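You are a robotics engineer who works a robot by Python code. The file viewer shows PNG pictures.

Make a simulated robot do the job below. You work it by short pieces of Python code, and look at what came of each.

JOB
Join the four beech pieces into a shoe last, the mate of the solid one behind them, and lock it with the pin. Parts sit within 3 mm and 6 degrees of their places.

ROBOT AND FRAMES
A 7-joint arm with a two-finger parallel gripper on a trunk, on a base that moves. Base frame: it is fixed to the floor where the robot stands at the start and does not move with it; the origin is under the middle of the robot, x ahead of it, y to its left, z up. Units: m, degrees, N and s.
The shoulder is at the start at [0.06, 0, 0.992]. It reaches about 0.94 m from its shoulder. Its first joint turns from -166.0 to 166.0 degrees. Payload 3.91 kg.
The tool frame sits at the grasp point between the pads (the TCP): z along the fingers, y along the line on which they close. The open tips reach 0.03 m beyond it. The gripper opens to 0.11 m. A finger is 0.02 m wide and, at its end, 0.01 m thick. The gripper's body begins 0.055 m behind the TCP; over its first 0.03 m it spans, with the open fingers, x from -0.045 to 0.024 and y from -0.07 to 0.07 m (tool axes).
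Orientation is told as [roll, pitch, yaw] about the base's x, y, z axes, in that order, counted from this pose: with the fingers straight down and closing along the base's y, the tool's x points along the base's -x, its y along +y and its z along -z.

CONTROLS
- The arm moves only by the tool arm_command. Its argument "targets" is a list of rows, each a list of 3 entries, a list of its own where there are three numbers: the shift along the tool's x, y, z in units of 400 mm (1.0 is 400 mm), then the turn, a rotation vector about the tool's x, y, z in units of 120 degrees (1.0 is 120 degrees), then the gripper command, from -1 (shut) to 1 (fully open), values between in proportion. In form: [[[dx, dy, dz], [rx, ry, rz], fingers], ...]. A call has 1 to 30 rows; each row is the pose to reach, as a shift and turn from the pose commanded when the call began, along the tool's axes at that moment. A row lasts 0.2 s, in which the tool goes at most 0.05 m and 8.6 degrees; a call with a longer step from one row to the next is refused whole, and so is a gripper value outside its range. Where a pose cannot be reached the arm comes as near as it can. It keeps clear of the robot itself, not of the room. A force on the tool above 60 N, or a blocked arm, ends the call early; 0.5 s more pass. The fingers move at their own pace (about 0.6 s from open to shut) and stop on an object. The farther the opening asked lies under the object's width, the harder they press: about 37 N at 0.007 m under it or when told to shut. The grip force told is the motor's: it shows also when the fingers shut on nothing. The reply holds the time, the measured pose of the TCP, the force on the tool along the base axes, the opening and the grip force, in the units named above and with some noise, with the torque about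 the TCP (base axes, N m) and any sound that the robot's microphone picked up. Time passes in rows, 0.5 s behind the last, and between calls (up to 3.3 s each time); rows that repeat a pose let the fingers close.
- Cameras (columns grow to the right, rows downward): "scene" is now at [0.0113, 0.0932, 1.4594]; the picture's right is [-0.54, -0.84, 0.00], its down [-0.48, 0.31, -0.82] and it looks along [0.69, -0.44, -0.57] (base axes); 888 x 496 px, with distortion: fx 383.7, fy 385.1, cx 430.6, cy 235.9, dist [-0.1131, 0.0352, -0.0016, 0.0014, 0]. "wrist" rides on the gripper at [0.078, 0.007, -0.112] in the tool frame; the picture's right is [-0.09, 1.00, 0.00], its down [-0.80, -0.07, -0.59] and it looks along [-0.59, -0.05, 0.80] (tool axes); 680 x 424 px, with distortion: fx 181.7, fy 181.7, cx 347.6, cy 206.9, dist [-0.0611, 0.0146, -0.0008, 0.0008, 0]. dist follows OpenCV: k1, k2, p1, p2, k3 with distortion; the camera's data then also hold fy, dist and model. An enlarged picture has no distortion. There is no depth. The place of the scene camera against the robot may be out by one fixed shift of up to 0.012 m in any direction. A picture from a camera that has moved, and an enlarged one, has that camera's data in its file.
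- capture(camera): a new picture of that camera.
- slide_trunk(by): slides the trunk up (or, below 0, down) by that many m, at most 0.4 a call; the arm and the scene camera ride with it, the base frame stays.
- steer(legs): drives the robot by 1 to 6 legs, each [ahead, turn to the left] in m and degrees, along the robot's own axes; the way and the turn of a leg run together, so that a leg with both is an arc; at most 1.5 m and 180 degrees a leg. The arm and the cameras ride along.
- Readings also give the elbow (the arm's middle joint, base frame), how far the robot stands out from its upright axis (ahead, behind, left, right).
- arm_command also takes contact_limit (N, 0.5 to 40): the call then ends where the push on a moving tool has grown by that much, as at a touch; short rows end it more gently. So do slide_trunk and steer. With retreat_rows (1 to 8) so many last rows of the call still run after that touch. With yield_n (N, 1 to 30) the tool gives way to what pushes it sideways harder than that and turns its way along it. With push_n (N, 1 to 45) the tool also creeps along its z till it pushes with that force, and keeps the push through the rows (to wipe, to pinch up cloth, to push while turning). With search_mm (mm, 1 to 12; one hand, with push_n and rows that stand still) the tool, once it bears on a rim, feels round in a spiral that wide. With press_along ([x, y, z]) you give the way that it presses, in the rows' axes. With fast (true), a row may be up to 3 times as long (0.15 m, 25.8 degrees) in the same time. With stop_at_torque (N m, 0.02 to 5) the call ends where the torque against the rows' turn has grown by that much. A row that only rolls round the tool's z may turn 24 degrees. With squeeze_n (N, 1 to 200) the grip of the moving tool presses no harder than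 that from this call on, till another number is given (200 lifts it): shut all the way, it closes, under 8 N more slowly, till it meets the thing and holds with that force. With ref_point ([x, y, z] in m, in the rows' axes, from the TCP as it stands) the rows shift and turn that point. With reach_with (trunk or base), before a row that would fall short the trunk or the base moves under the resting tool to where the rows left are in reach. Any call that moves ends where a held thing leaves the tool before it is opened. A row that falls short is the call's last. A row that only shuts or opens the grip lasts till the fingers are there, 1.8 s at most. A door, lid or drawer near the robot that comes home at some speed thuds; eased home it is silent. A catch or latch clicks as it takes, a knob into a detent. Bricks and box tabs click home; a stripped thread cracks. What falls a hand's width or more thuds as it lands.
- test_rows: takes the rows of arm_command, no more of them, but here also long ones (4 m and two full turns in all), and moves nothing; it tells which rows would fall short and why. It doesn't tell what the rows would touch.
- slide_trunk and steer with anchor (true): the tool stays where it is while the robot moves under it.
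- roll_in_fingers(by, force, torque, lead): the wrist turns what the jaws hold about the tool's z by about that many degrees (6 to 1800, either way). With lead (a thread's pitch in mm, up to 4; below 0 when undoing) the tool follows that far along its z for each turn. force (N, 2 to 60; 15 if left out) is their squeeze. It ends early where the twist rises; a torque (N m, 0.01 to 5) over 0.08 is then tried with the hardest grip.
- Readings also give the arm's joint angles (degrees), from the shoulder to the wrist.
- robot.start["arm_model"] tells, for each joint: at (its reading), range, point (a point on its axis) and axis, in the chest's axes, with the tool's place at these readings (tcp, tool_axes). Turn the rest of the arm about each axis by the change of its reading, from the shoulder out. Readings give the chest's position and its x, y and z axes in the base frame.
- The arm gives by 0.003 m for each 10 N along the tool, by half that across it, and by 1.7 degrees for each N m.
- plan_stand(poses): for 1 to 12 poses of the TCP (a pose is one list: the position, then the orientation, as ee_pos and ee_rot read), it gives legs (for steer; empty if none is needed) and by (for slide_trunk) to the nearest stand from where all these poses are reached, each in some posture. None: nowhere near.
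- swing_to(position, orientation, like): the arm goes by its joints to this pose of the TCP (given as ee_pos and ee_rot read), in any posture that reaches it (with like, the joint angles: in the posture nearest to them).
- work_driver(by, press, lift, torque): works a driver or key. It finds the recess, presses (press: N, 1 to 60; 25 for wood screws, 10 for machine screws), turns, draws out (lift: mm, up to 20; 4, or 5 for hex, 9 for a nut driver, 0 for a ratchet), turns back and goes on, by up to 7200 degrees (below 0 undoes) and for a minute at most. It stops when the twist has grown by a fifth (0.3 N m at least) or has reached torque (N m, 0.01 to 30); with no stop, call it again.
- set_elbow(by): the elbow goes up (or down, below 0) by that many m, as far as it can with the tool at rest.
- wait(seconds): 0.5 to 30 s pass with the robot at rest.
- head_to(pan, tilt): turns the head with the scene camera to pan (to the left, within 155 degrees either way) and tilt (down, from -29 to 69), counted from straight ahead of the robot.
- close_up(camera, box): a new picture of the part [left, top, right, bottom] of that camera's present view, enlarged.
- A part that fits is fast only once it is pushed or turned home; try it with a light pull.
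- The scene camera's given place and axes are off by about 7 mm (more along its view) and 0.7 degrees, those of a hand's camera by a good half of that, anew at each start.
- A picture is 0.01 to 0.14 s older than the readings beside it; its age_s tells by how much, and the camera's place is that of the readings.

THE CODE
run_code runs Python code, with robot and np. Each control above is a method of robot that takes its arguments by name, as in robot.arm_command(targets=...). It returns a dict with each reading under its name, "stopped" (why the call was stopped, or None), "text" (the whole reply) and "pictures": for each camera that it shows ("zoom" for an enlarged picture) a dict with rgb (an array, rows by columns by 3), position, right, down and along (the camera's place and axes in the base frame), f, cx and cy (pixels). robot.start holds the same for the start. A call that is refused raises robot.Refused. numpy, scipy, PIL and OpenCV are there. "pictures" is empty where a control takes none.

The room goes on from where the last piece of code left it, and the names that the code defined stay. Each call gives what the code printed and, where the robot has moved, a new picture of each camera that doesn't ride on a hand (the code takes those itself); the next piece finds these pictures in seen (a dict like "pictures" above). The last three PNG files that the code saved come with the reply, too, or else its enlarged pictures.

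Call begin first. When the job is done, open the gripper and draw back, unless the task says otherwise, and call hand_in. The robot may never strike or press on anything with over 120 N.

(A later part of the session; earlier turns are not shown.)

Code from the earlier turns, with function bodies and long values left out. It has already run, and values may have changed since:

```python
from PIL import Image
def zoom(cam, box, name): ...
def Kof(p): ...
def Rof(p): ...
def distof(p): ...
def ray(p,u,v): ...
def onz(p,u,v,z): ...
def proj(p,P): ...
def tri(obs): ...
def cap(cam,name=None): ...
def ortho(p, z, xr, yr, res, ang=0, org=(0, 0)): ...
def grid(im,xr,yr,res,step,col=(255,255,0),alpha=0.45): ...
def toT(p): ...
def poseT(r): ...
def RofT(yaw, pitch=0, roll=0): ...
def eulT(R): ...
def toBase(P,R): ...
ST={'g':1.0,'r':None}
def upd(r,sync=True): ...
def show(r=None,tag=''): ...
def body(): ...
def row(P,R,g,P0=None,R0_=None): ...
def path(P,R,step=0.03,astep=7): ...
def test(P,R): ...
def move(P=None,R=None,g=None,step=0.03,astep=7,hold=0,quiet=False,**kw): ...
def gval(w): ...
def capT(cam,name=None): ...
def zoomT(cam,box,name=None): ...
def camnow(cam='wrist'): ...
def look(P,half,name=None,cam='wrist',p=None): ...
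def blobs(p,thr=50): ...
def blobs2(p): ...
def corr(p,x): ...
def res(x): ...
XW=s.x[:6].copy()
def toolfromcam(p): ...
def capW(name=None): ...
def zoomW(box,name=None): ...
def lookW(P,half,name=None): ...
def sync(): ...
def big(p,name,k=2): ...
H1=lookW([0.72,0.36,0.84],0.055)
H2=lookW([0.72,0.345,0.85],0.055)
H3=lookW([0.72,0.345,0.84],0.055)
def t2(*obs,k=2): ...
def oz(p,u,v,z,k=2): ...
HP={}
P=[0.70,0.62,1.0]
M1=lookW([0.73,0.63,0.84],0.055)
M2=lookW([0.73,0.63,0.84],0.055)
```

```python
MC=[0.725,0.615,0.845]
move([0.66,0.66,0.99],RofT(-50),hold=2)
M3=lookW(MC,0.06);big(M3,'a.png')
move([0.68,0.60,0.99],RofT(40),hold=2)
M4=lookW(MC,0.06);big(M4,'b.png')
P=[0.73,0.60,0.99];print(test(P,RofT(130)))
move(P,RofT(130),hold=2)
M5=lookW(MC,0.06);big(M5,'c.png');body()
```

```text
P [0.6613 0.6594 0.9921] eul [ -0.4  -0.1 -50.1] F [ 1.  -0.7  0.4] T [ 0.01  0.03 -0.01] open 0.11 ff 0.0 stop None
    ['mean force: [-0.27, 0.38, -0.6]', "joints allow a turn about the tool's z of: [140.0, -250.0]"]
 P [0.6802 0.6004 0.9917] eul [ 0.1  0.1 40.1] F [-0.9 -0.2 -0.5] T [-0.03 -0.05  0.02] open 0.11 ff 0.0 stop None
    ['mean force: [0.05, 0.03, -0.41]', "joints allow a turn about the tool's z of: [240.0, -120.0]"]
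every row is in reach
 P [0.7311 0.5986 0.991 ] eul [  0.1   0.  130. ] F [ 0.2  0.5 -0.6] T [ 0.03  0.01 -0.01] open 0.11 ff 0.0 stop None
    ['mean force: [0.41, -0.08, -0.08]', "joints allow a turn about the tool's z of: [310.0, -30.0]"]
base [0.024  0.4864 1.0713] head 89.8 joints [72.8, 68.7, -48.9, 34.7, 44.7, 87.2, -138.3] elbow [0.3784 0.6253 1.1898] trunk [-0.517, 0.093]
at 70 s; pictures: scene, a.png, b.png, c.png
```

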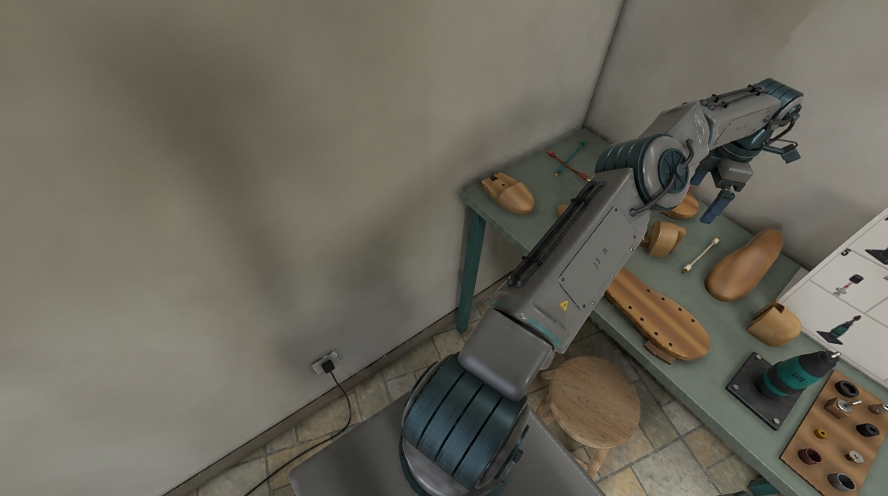

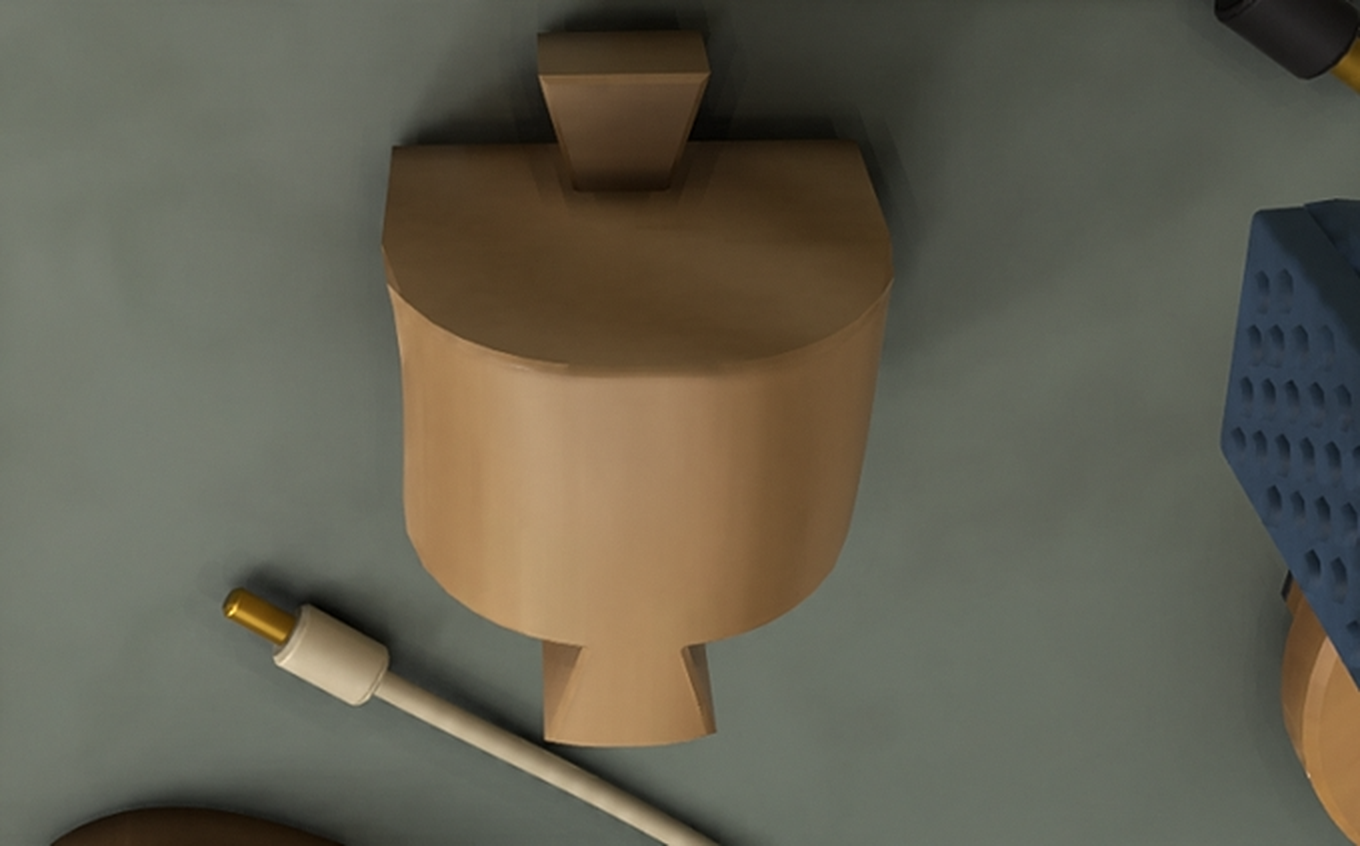

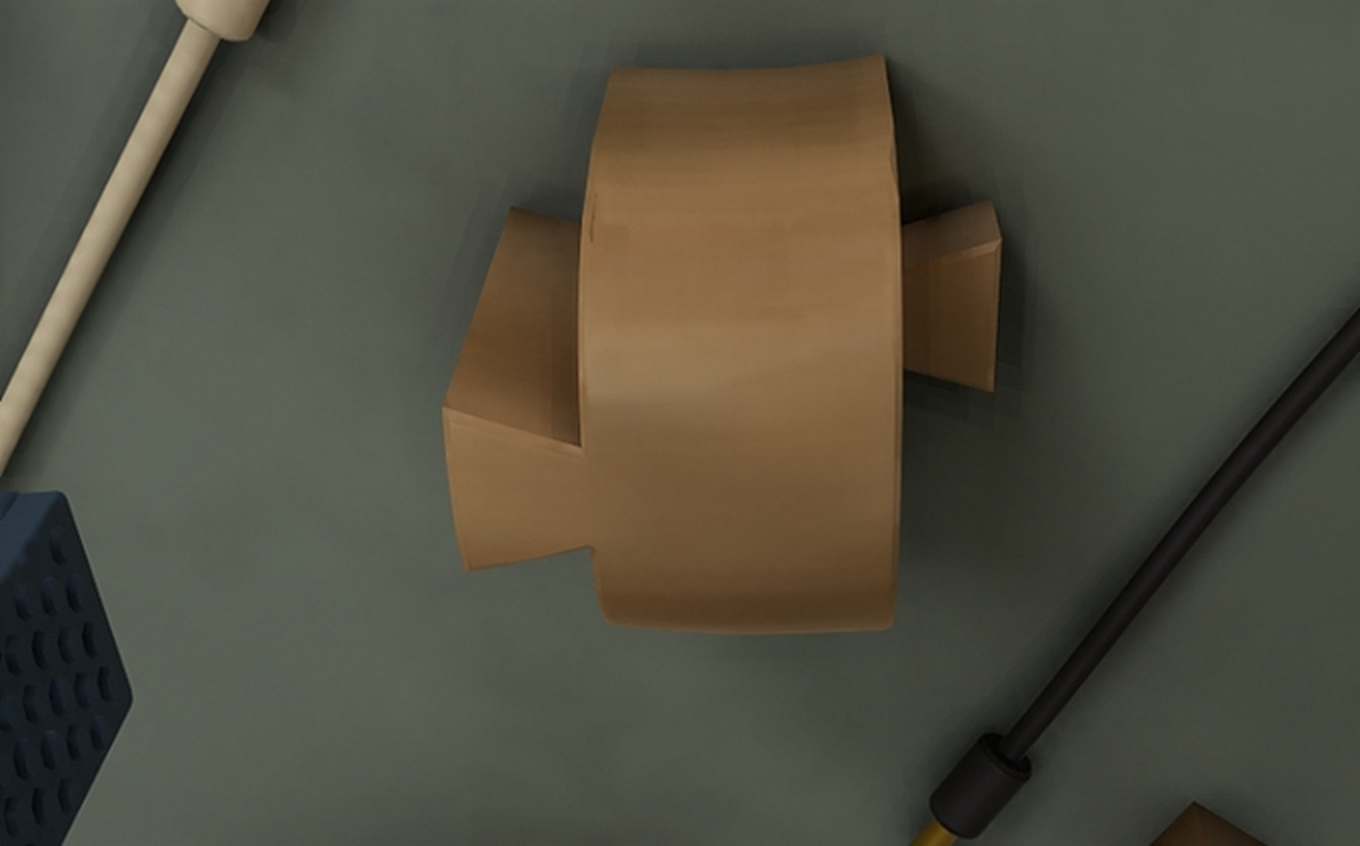

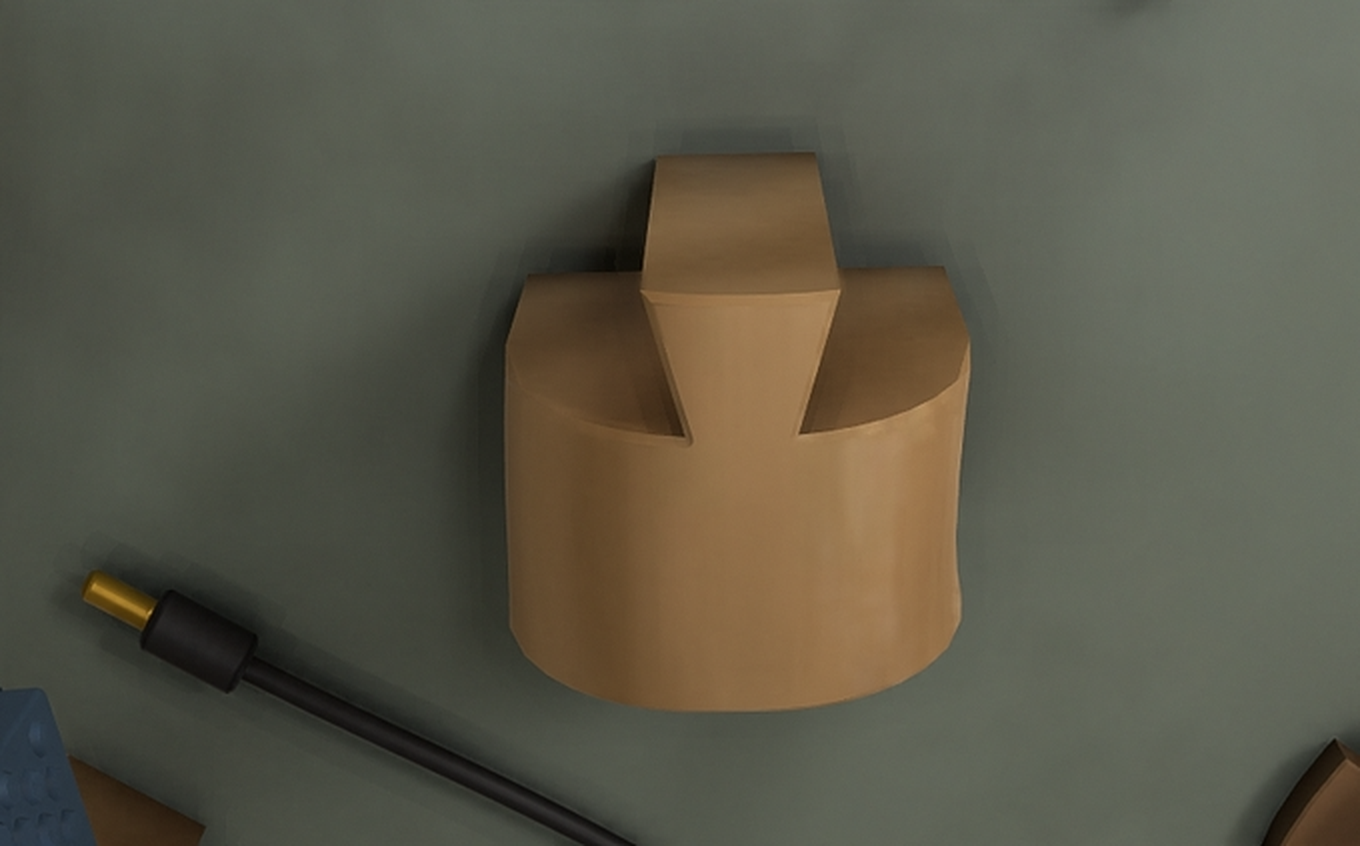

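```python
MO=dict(sTL=[(M1,318,358),(M2,325,398),(M3,539,75),(M4,1001,240)],sTR=[(M1,449,235),(M2,451,246),(M3,710,72),(M4,993,392)],
sBL=[(M3,538,33),(M4,991,202)],sBR=[(M1,448,215),(M3,701,30)],fBL=[(M1,295,528),(M3,393,147),(M4,884,56)],fBR=[(M1,664,193),(M3,857,140)],
tTL=[(M3,545,740),(M4,443,407),(M5,840,289)],tTR=[(M1,827,795),(M2,826,784),(M3,716,732),(M4,468,571),(M5,641,290)],tBL=[(M4,511,207),(M5,815,152)],
nTL=[(M1,629,795),(M2,625,775),(M3,582,646),(M4,581,447),(M5,799,433)],nTR=[(M1,720,728),(M2,715,694),(M3,688,645),(M4,591,546),(M5,685,436)],bBL=[(M4,612,68),(M5,944,266)])
MP={}
for n,o in MO.items():
    MP[n]=t2(*o)[0];print(n,t2(*o))
print(oz(M5,657,156,0.803),oz(M5,527,275,0.803))
move([0.62,0.76,1.0],RofT(90),quiet=True)
move([0.62,0.78,0.97],RofT(60),hold=2);body()
w=capW();big(w,'c.png')
WC=[0.60,0.80,0.82]
G1=lookW(WC,0.05);big(G1,'a.png')
PC=[0.755,0.775,0.83]
N1=lookW(PC,0.05);big(N1,'b.png')
```

```text
sTL (array([0.6828, 0.6399, 0.8248]), [0.0008, 0.0014, 0.0005, 0.0014])
sTR (array([0.7018, 0.6537, 0.8251]), [0.0004, 0.0012, 0.0004, 0.0014])
sBL (array([0.6822, 0.6404, 0.8101]), [0.0007, 0.0007])
sBR (array([0.7022, 0.654 , 0.8089]), [0.0001, 0.0001])
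fBL (array([0.6751, 0.6143, 0.8088]), [0.0008, 0.0008, 0.0012])
fBR (array([0.7321, 0.654 , 0.8074]), [0.0, 0.0])
tTL (array([0.7258, 0.5805, 0.8799]), [0.0006, 0.0011, 0.0007])
tTR (array([0.7449, 0.5942, 0.8785]), [0.0004, 0.001, 0.0006, 0.0015, 0.0005])
tBL (array([0.7254, 0.5808, 0.8053]), [0.0011, 0.0011])
nTL (array([0.7199, 0.5969, 0.8809]), [0.0007, 0.0004, 0.0008, 0.001, 0.0007])
nTR (array([0.7312, 0.605 , 0.8811]), [0.0004, 0.0009, 0.0006, 0.0013, 0.0005])
bBL (array([0.6989, 0.5824, 0.8055]), [0.001, 0.001])
[0.7444 0.5943 0.803 ] [0.7515 0.6206 0.803 ]
 P [0.6198 0.7795 0.9725] eul [ 0.   0.1 59.7] F [ 0.5  0.1 -0.9] T [ 0.   -0.02 -0.01] open 0.11 ff 0.0 stop None
    ['mean force: [0.43, -0.2, 0.04]', "joints allow a turn about the tool's z of: [240.0, -150.0]"]
base [0.0233 0.4856 1.0729] head 89.8 joints [39.7, 63.0, -62.2, 67.7, 53.6, 77.8, -66.6] elbow [0.2739 0.7873 1.2274] trunk [-0.517, 0.093]
at 73 s; pictures: scene, c.png, a.png, b.png
```

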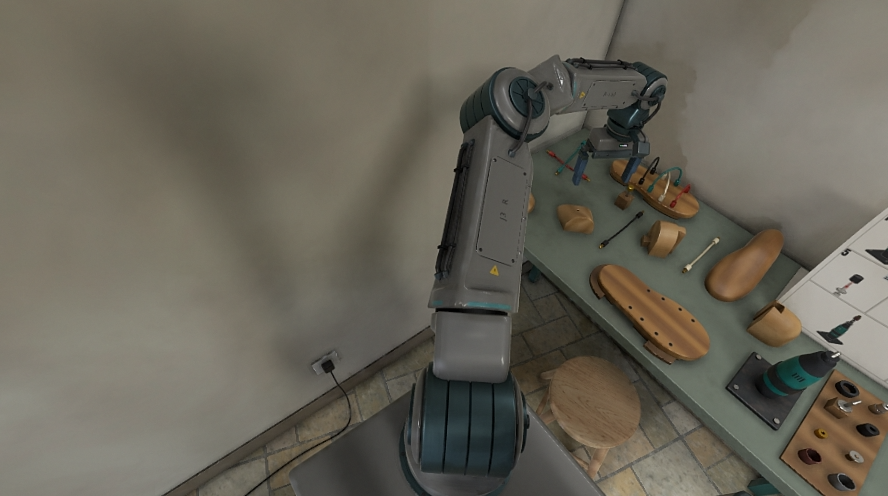

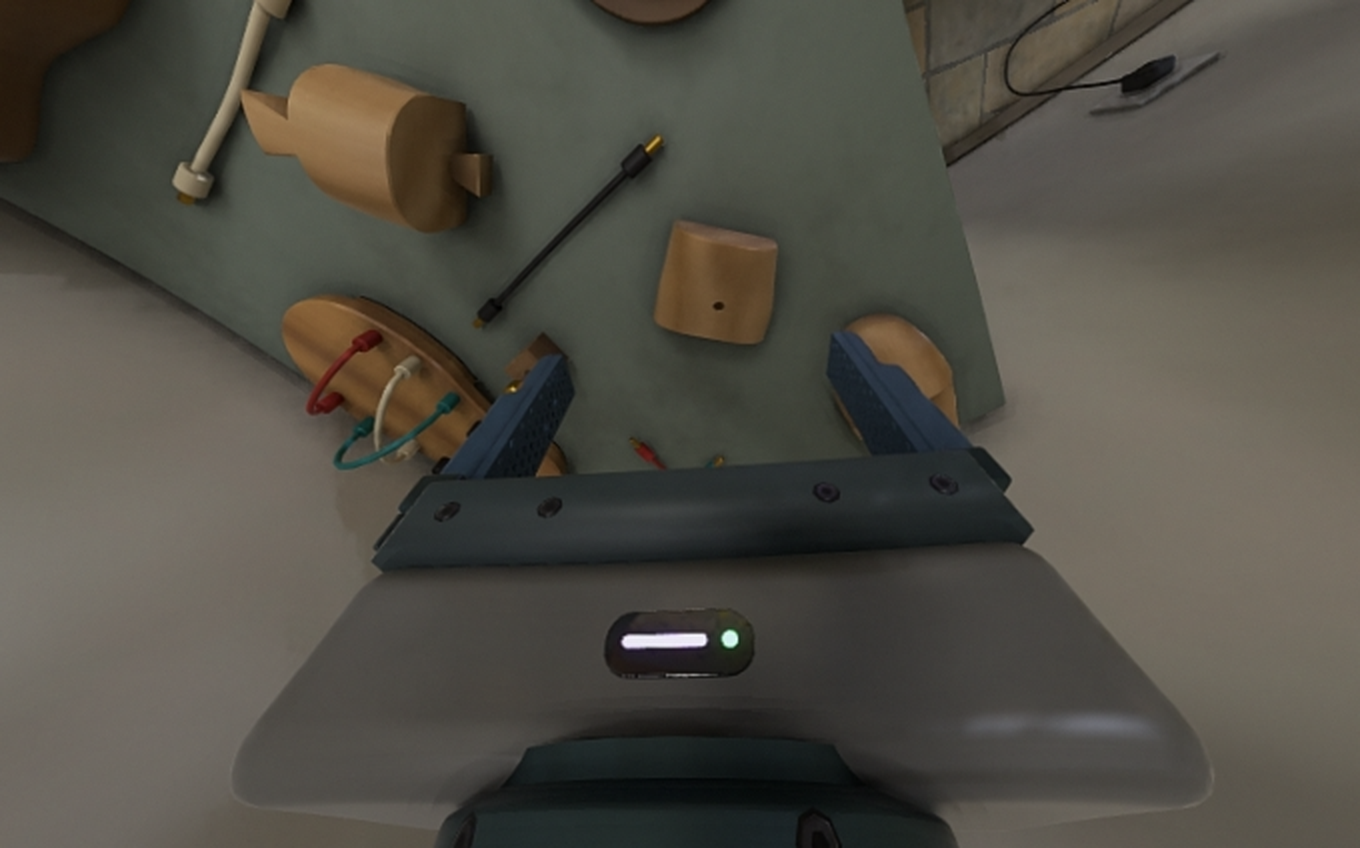

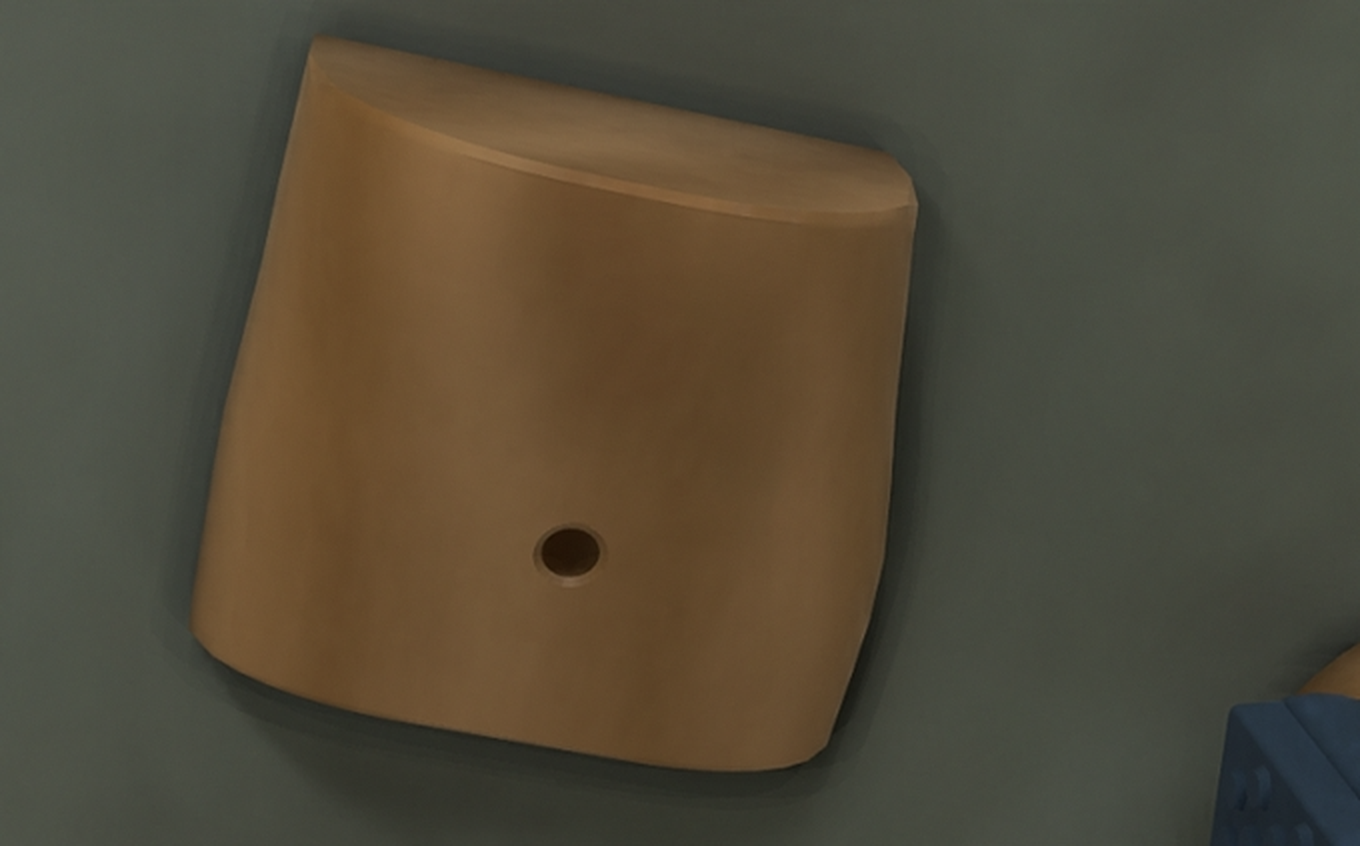

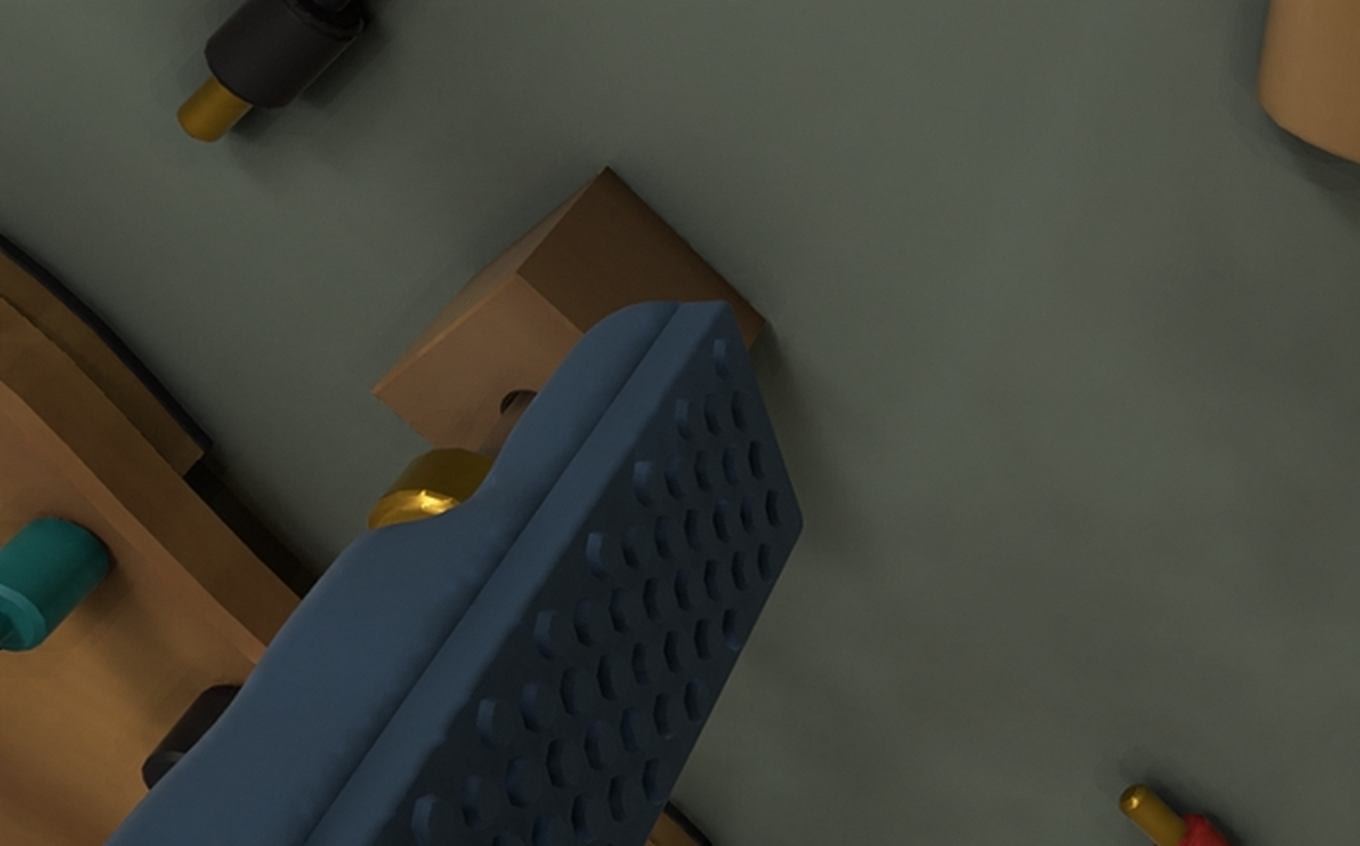

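```python
upd(robot.set_elbow(by=0.12));sync();show();body()
move([0.645,0.865,0.97],RofT(50),hold=2);body()
G2=lookW(WC,0.05);big(G2,'a.png')
move([0.60,0.80,0.96],RofT(-40),hold=2);body()
G3=lookW(WC,0.05);big(G3,'b.png')
move([0.60,0.80,0.96],RofT(-130),hold=2);body()
G4=lookW(WC,0.05);big(G4,'c.png')
```

```text
P [0.6197 0.7782 0.9729] eul [ 0.   0.1 59.8] F [ 0.3 -0.4  0.1] T [-0.04  0.01  0.03] open 0.11 ff 0.0 stop None
    ['out of reach, approached as far as the arm can: row 1']
base [0.0231 0.4856 1.0724] head 89.8 joints [59.3, 49.2, -16.8, 67.8, 13.9, 65.0, -46.5] elbow [0.2977 0.6948 1.2925] trunk [-0.517, 0.093]
 P [0.6477 0.8653 0.9705] eul [ 0.  -0.1 50. ] F [-0.4  0.1 -0.2] T [-0.01 -0.01  0.01] open 0.11 ff 0.0 stop None
    ['mean force: [0.31, -0.21, 0.2]', "joints allow a turn about the tool's z of: [210.0, -150.0]"]
base [0.0234 0.4855 1.0724] head 89.8 joints [56.4, 61.8, -17.9, 43.0, 16.2, 76.8, -28.8] elbow [0.3227 0.7293 1.2198] trunk [-0.517, 0.093]
 P [0.6004 0.7989 0.9618] eul [  0.2  -0.2 -40.3] F [-0.4  0.4 -0.1] T [ 0.04 -0.   -0.01] open 0.11 ff 0.1 stop None
    ['mean force: [-0.29, -0.02, 0.17]', "joints allow a turn about the tool's z of: [140.0, -260.0]"]
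base [0.0233 0.4855 1.0724] head 89.8 joints [46.8, 51.6, -35.0, 72.1, 29.8, 64.9, 46.1] elbow [0.2721 0.7451 1.2825] trunk [-0.517, 0.093]
 P [0.5999 0.7989 0.9604] eul [  -0.4    0.1 -130. ] F [-0.2 -0.9  0.7] T [ 0.01 -0.   -0.03] open 0.11 ff 0.0 stop None
    ['mean force: [0.45, 0.26, -0.02]', "joints allow a turn about the tool's z of: [50.0, -350.0]"]
base [0.0233 0.4854 1.0724] head 89.8 joints [40.0, 57.4, -51.0, 71.6, 44.2, 70.7, 128.2] elbow [0.2604 0.781  1.2562] trunk [-0.517, 0.093]
at 83 s; pictures: scene, a.png, b.png, c.png
```

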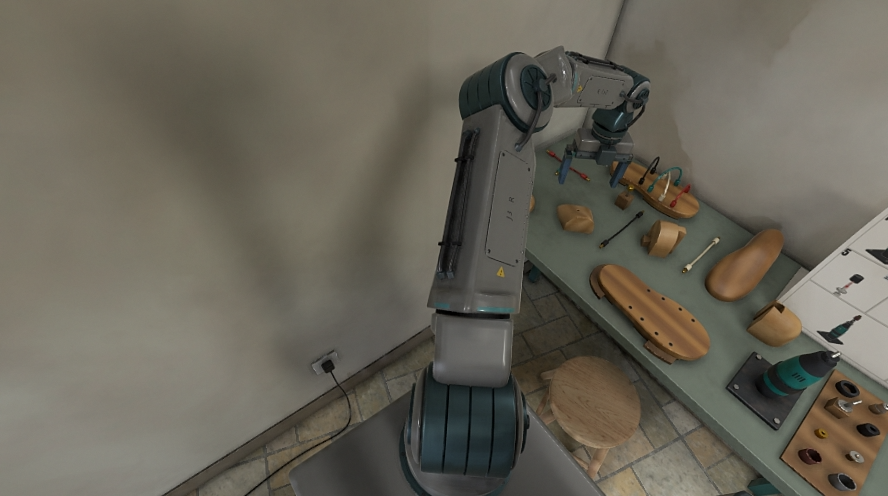

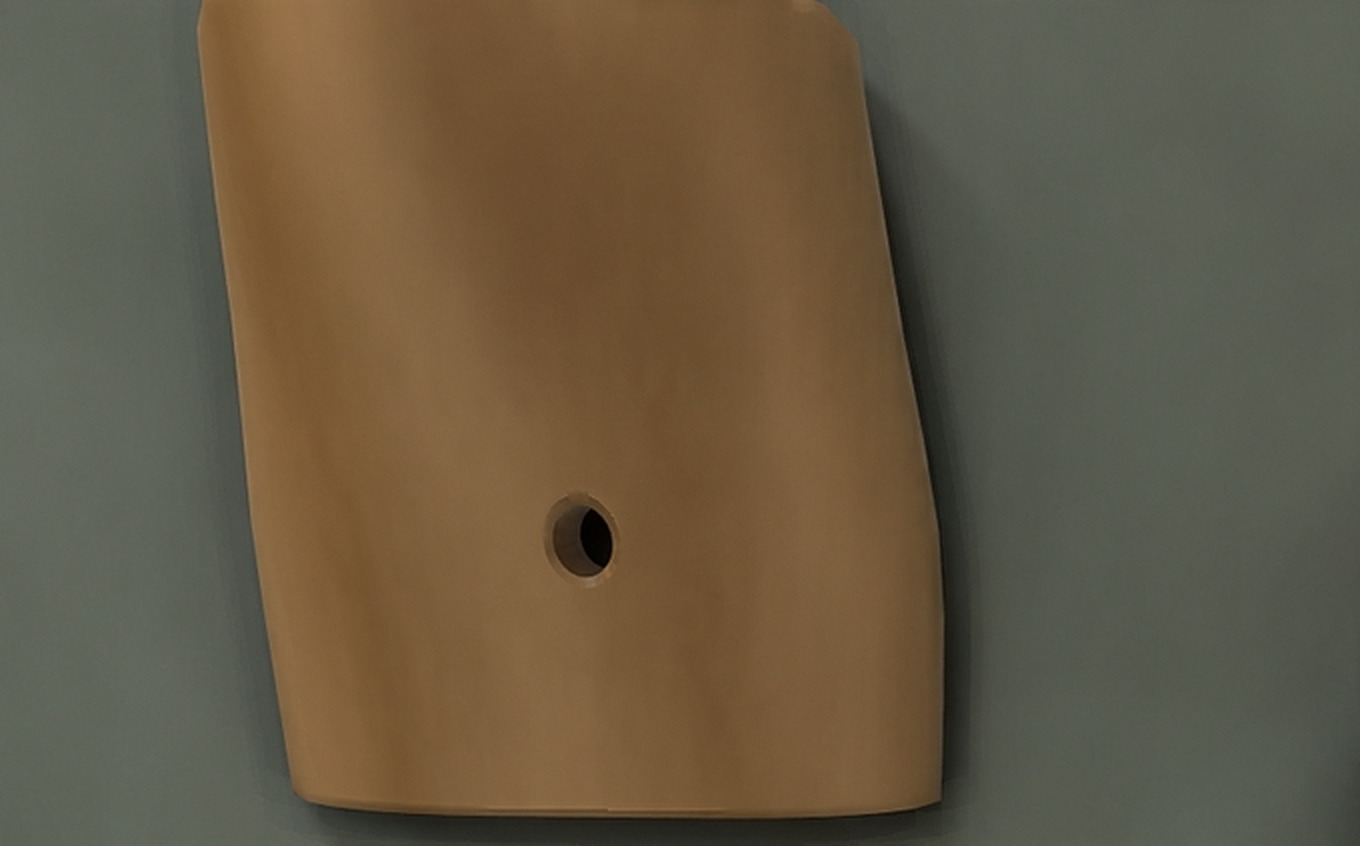

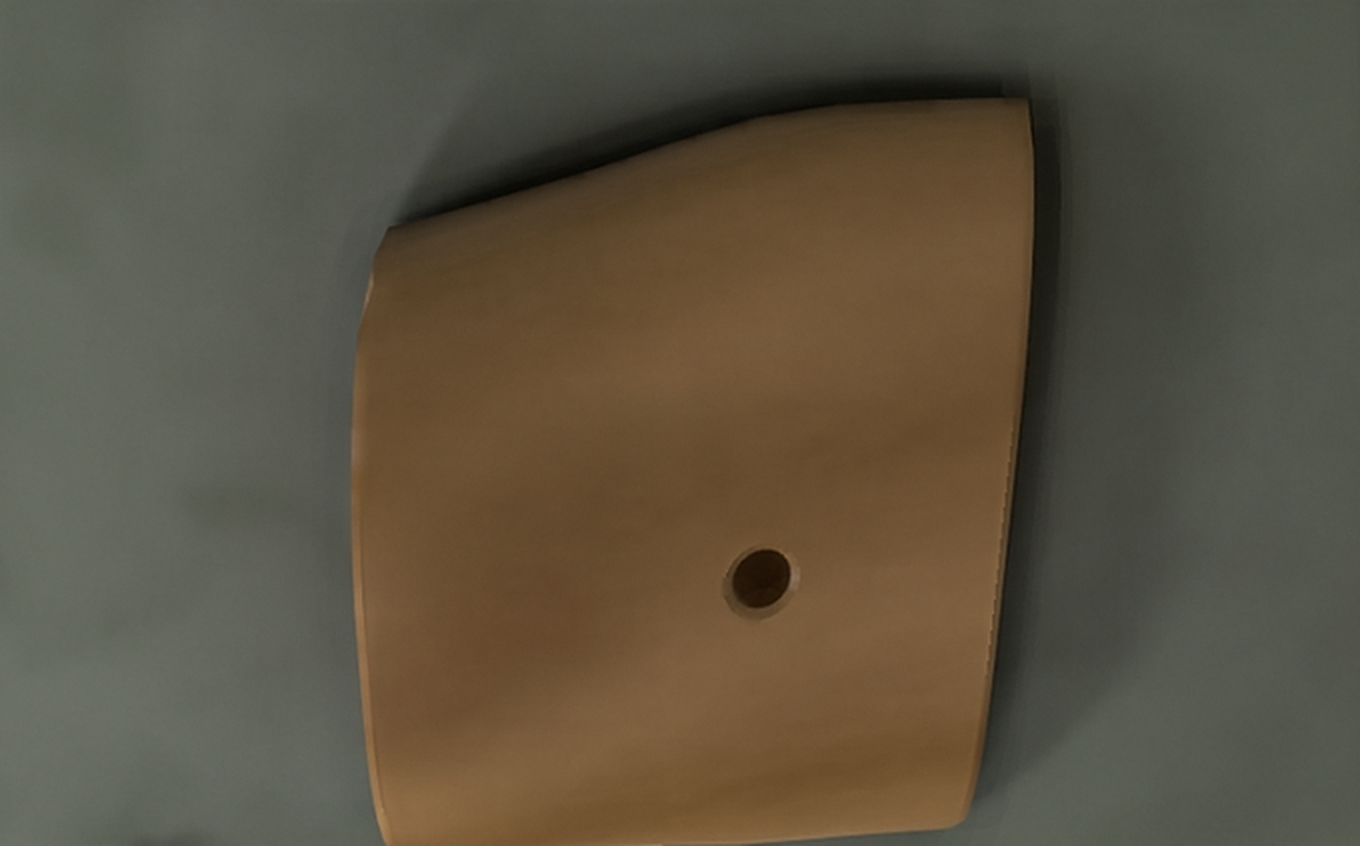

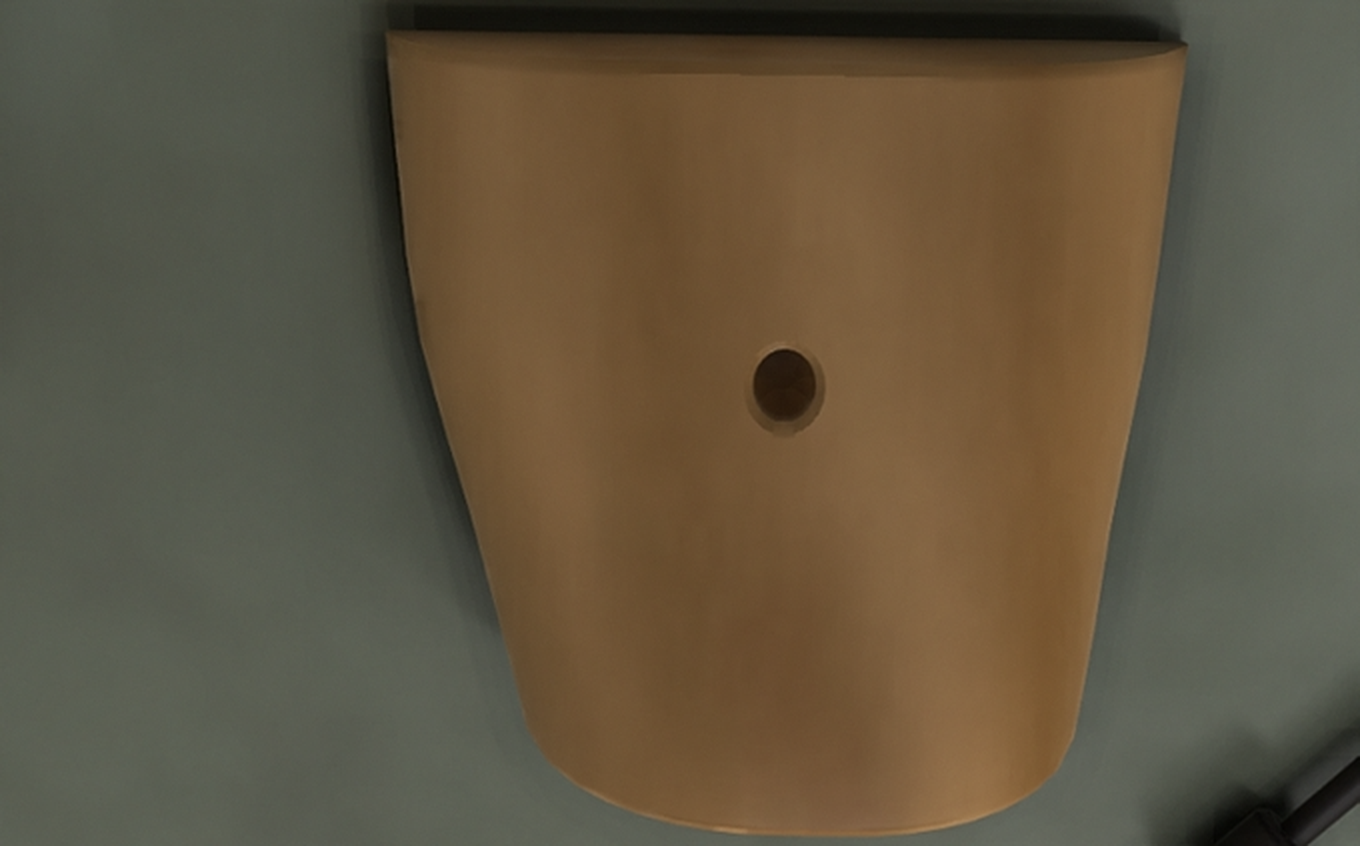

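```python
GO=dict(fBL=[(G4,386,31),(G3,1028,98),(G2,941,800)],fBR=[(G4,1188,43),(G2,294,793)],bBL=[(G3,388,227),(G1,893,155)],hole=[(G1,570,552),(G2,583,541),(G3,762,578),(G4,785,385)])
GP={}
for n,o in GO.items():
    GP[n]=t2(*o)[0];print(n,t2(*o))
print(oz(G1,316,37,0.803))
move([0.56,0.80,1.0],RofT(-20),quiet=True)
move([0.53,0.88,0.99],RofT(90),hold=2);body()
w=capW();big(w,'c.png')
TCN=[0.52,0.97,0.82]
T1=lookW(TCN,0.07);big(T1,'a.png')
```

```text
fBL (array([0.6046, 0.8521, 0.8064]), [0.0001, 0.0002, 0.0002])
fBR (array([0.6681, 0.7874, 0.8052]), [0.0003, 0.0003])
bBL (array([0.562 , 0.7903, 0.8086]), [0.0006, 0.0006])
hole (array([0.6152, 0.799 , 0.8377]), [0.0009, 0.0003, 0.0007, 0.0003])
[0.6121 0.7413 0.803 ]
 P [0.5306 0.8796 0.9898] eul [ 0.1  0.2 90.3] F [ 1.   0.3 -0.4] T [ 0.04 -0.    0.  ] open 0.11 ff 0.1 stop None
    ['mean force: [-0.23, 0.02, -0.15]', "joints allow a turn about the tool's z of: [260.0, -150.0]"]
base [0.025  0.4851 1.0728] head 89.8 joints [52.6, 41.9, -6.2, 76.9, 4.5, 61.6, -59.8] elbow [0.2506 0.7123 1.3315] trunk [-0.517, 0.093]
at 90 s; pictures: scene, c.png, a.png
```

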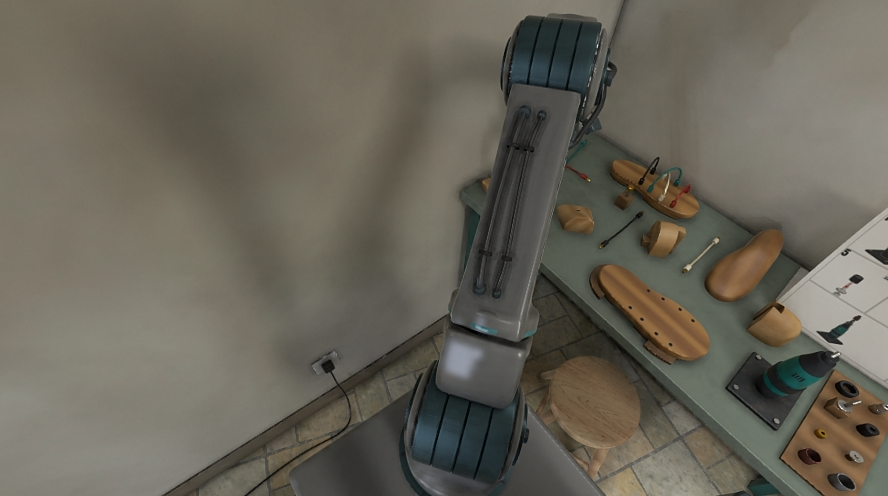

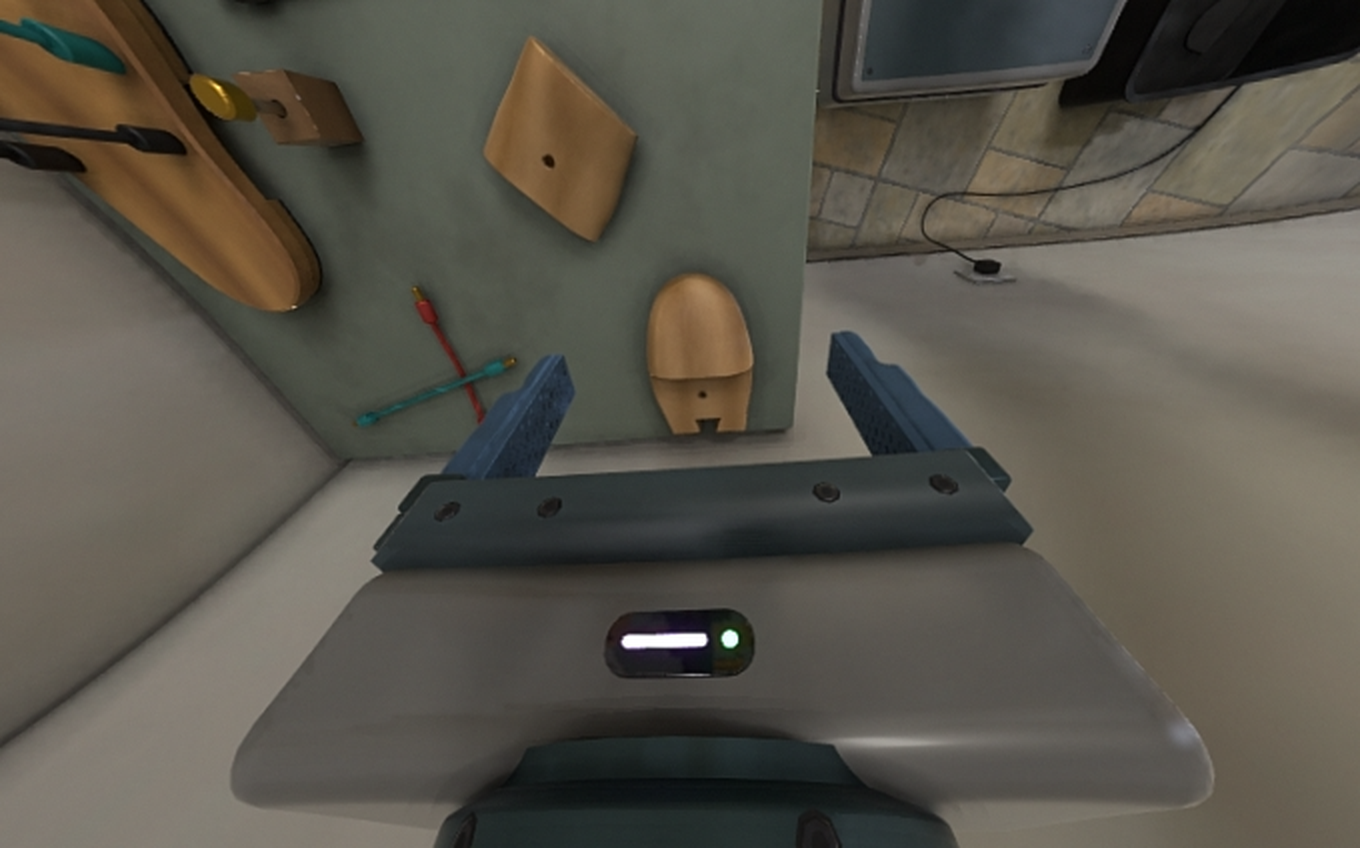

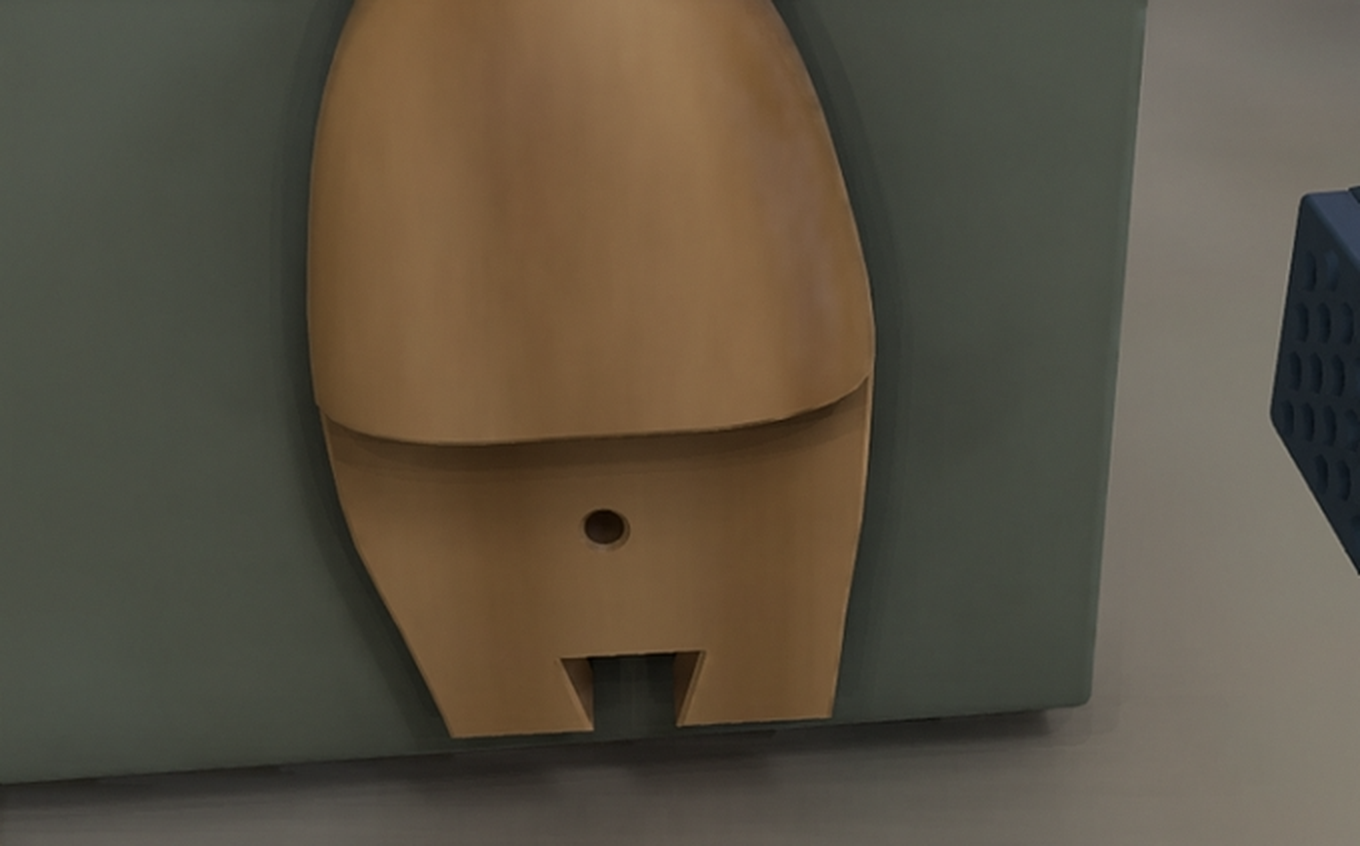

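```python
W3=w
print('table corner',oz(T1,1088,703,0.803),oz(T1,0,782,0.803),oz(T1,1146,0,0.803),'back corner',oz(W3,347,461,0.803),oz(W3,822,0,0.803))
print('wall base',oz(W3,900,255,0.08),oz(W3,1300,212,0.08))
move([0.52,0.96,0.95],RofT(90),hold=2);body()
T2=lookW([0.515,0.97,0.82],0.07);big(T2,'a.png')
move([0.56,0.92,0.95],RofT(110),hold=2);body()
T3=lookW([0.515,0.97,0.82],0.07);big(T3,'b.png')
```

```text
table corner [0.4426 1.0488 0.803 ] [0.6597 1.0507 0.803 ] [0.4442 0.9105 0.803 ] back corner [0.9592 1.0567 0.803 ] [0.447  0.7359 0.803 ]
wall base [-0.0091  1.065   0.08  ] [-1.0102  1.0418  0.08  ]
 P [0.5227 0.9584 0.9511] eul [ 0.  -0.1 90.1] F [0.2 0.8 0.5] T [-0.02  0.02  0.01] open 0.11 ff 0.0 stop None
    ['mean force: [0.63, 0.37, 0.34]', "joints allow a turn about the tool's z of: [250.0, -140.0]"]
base [0.0249 0.485  1.0728] head 89.8 joints [47.2, 51.1, -5.5, 66.4, 4.8, 62.6, -53.1] elbow [0.2615 0.7595 1.286 ] trunk [-0.517, 0.093]
 P [0.5633 0.9191 0.9502] eul [  0.    0.  109.9] F [-0.1 -0.9 -0.3] T [-0.03 -0.01 -0.01] open 0.11 ff 0.1 stop None
    ['mean force: [0.04, -0.03, -0.39]', "joints allow a turn about the tool's z of: [270.0, -110.0]"]
base [0.0251 0.485  1.0728] head 89.8 joints [54.5, 52.4, -1.1, 63.4, 1.1, 64.2, -75.8] elbow [0.2871 0.7322 1.2728] trunk [-0.517, 0.093]
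at 93 s; pictures: scene, a.png, b.png
```

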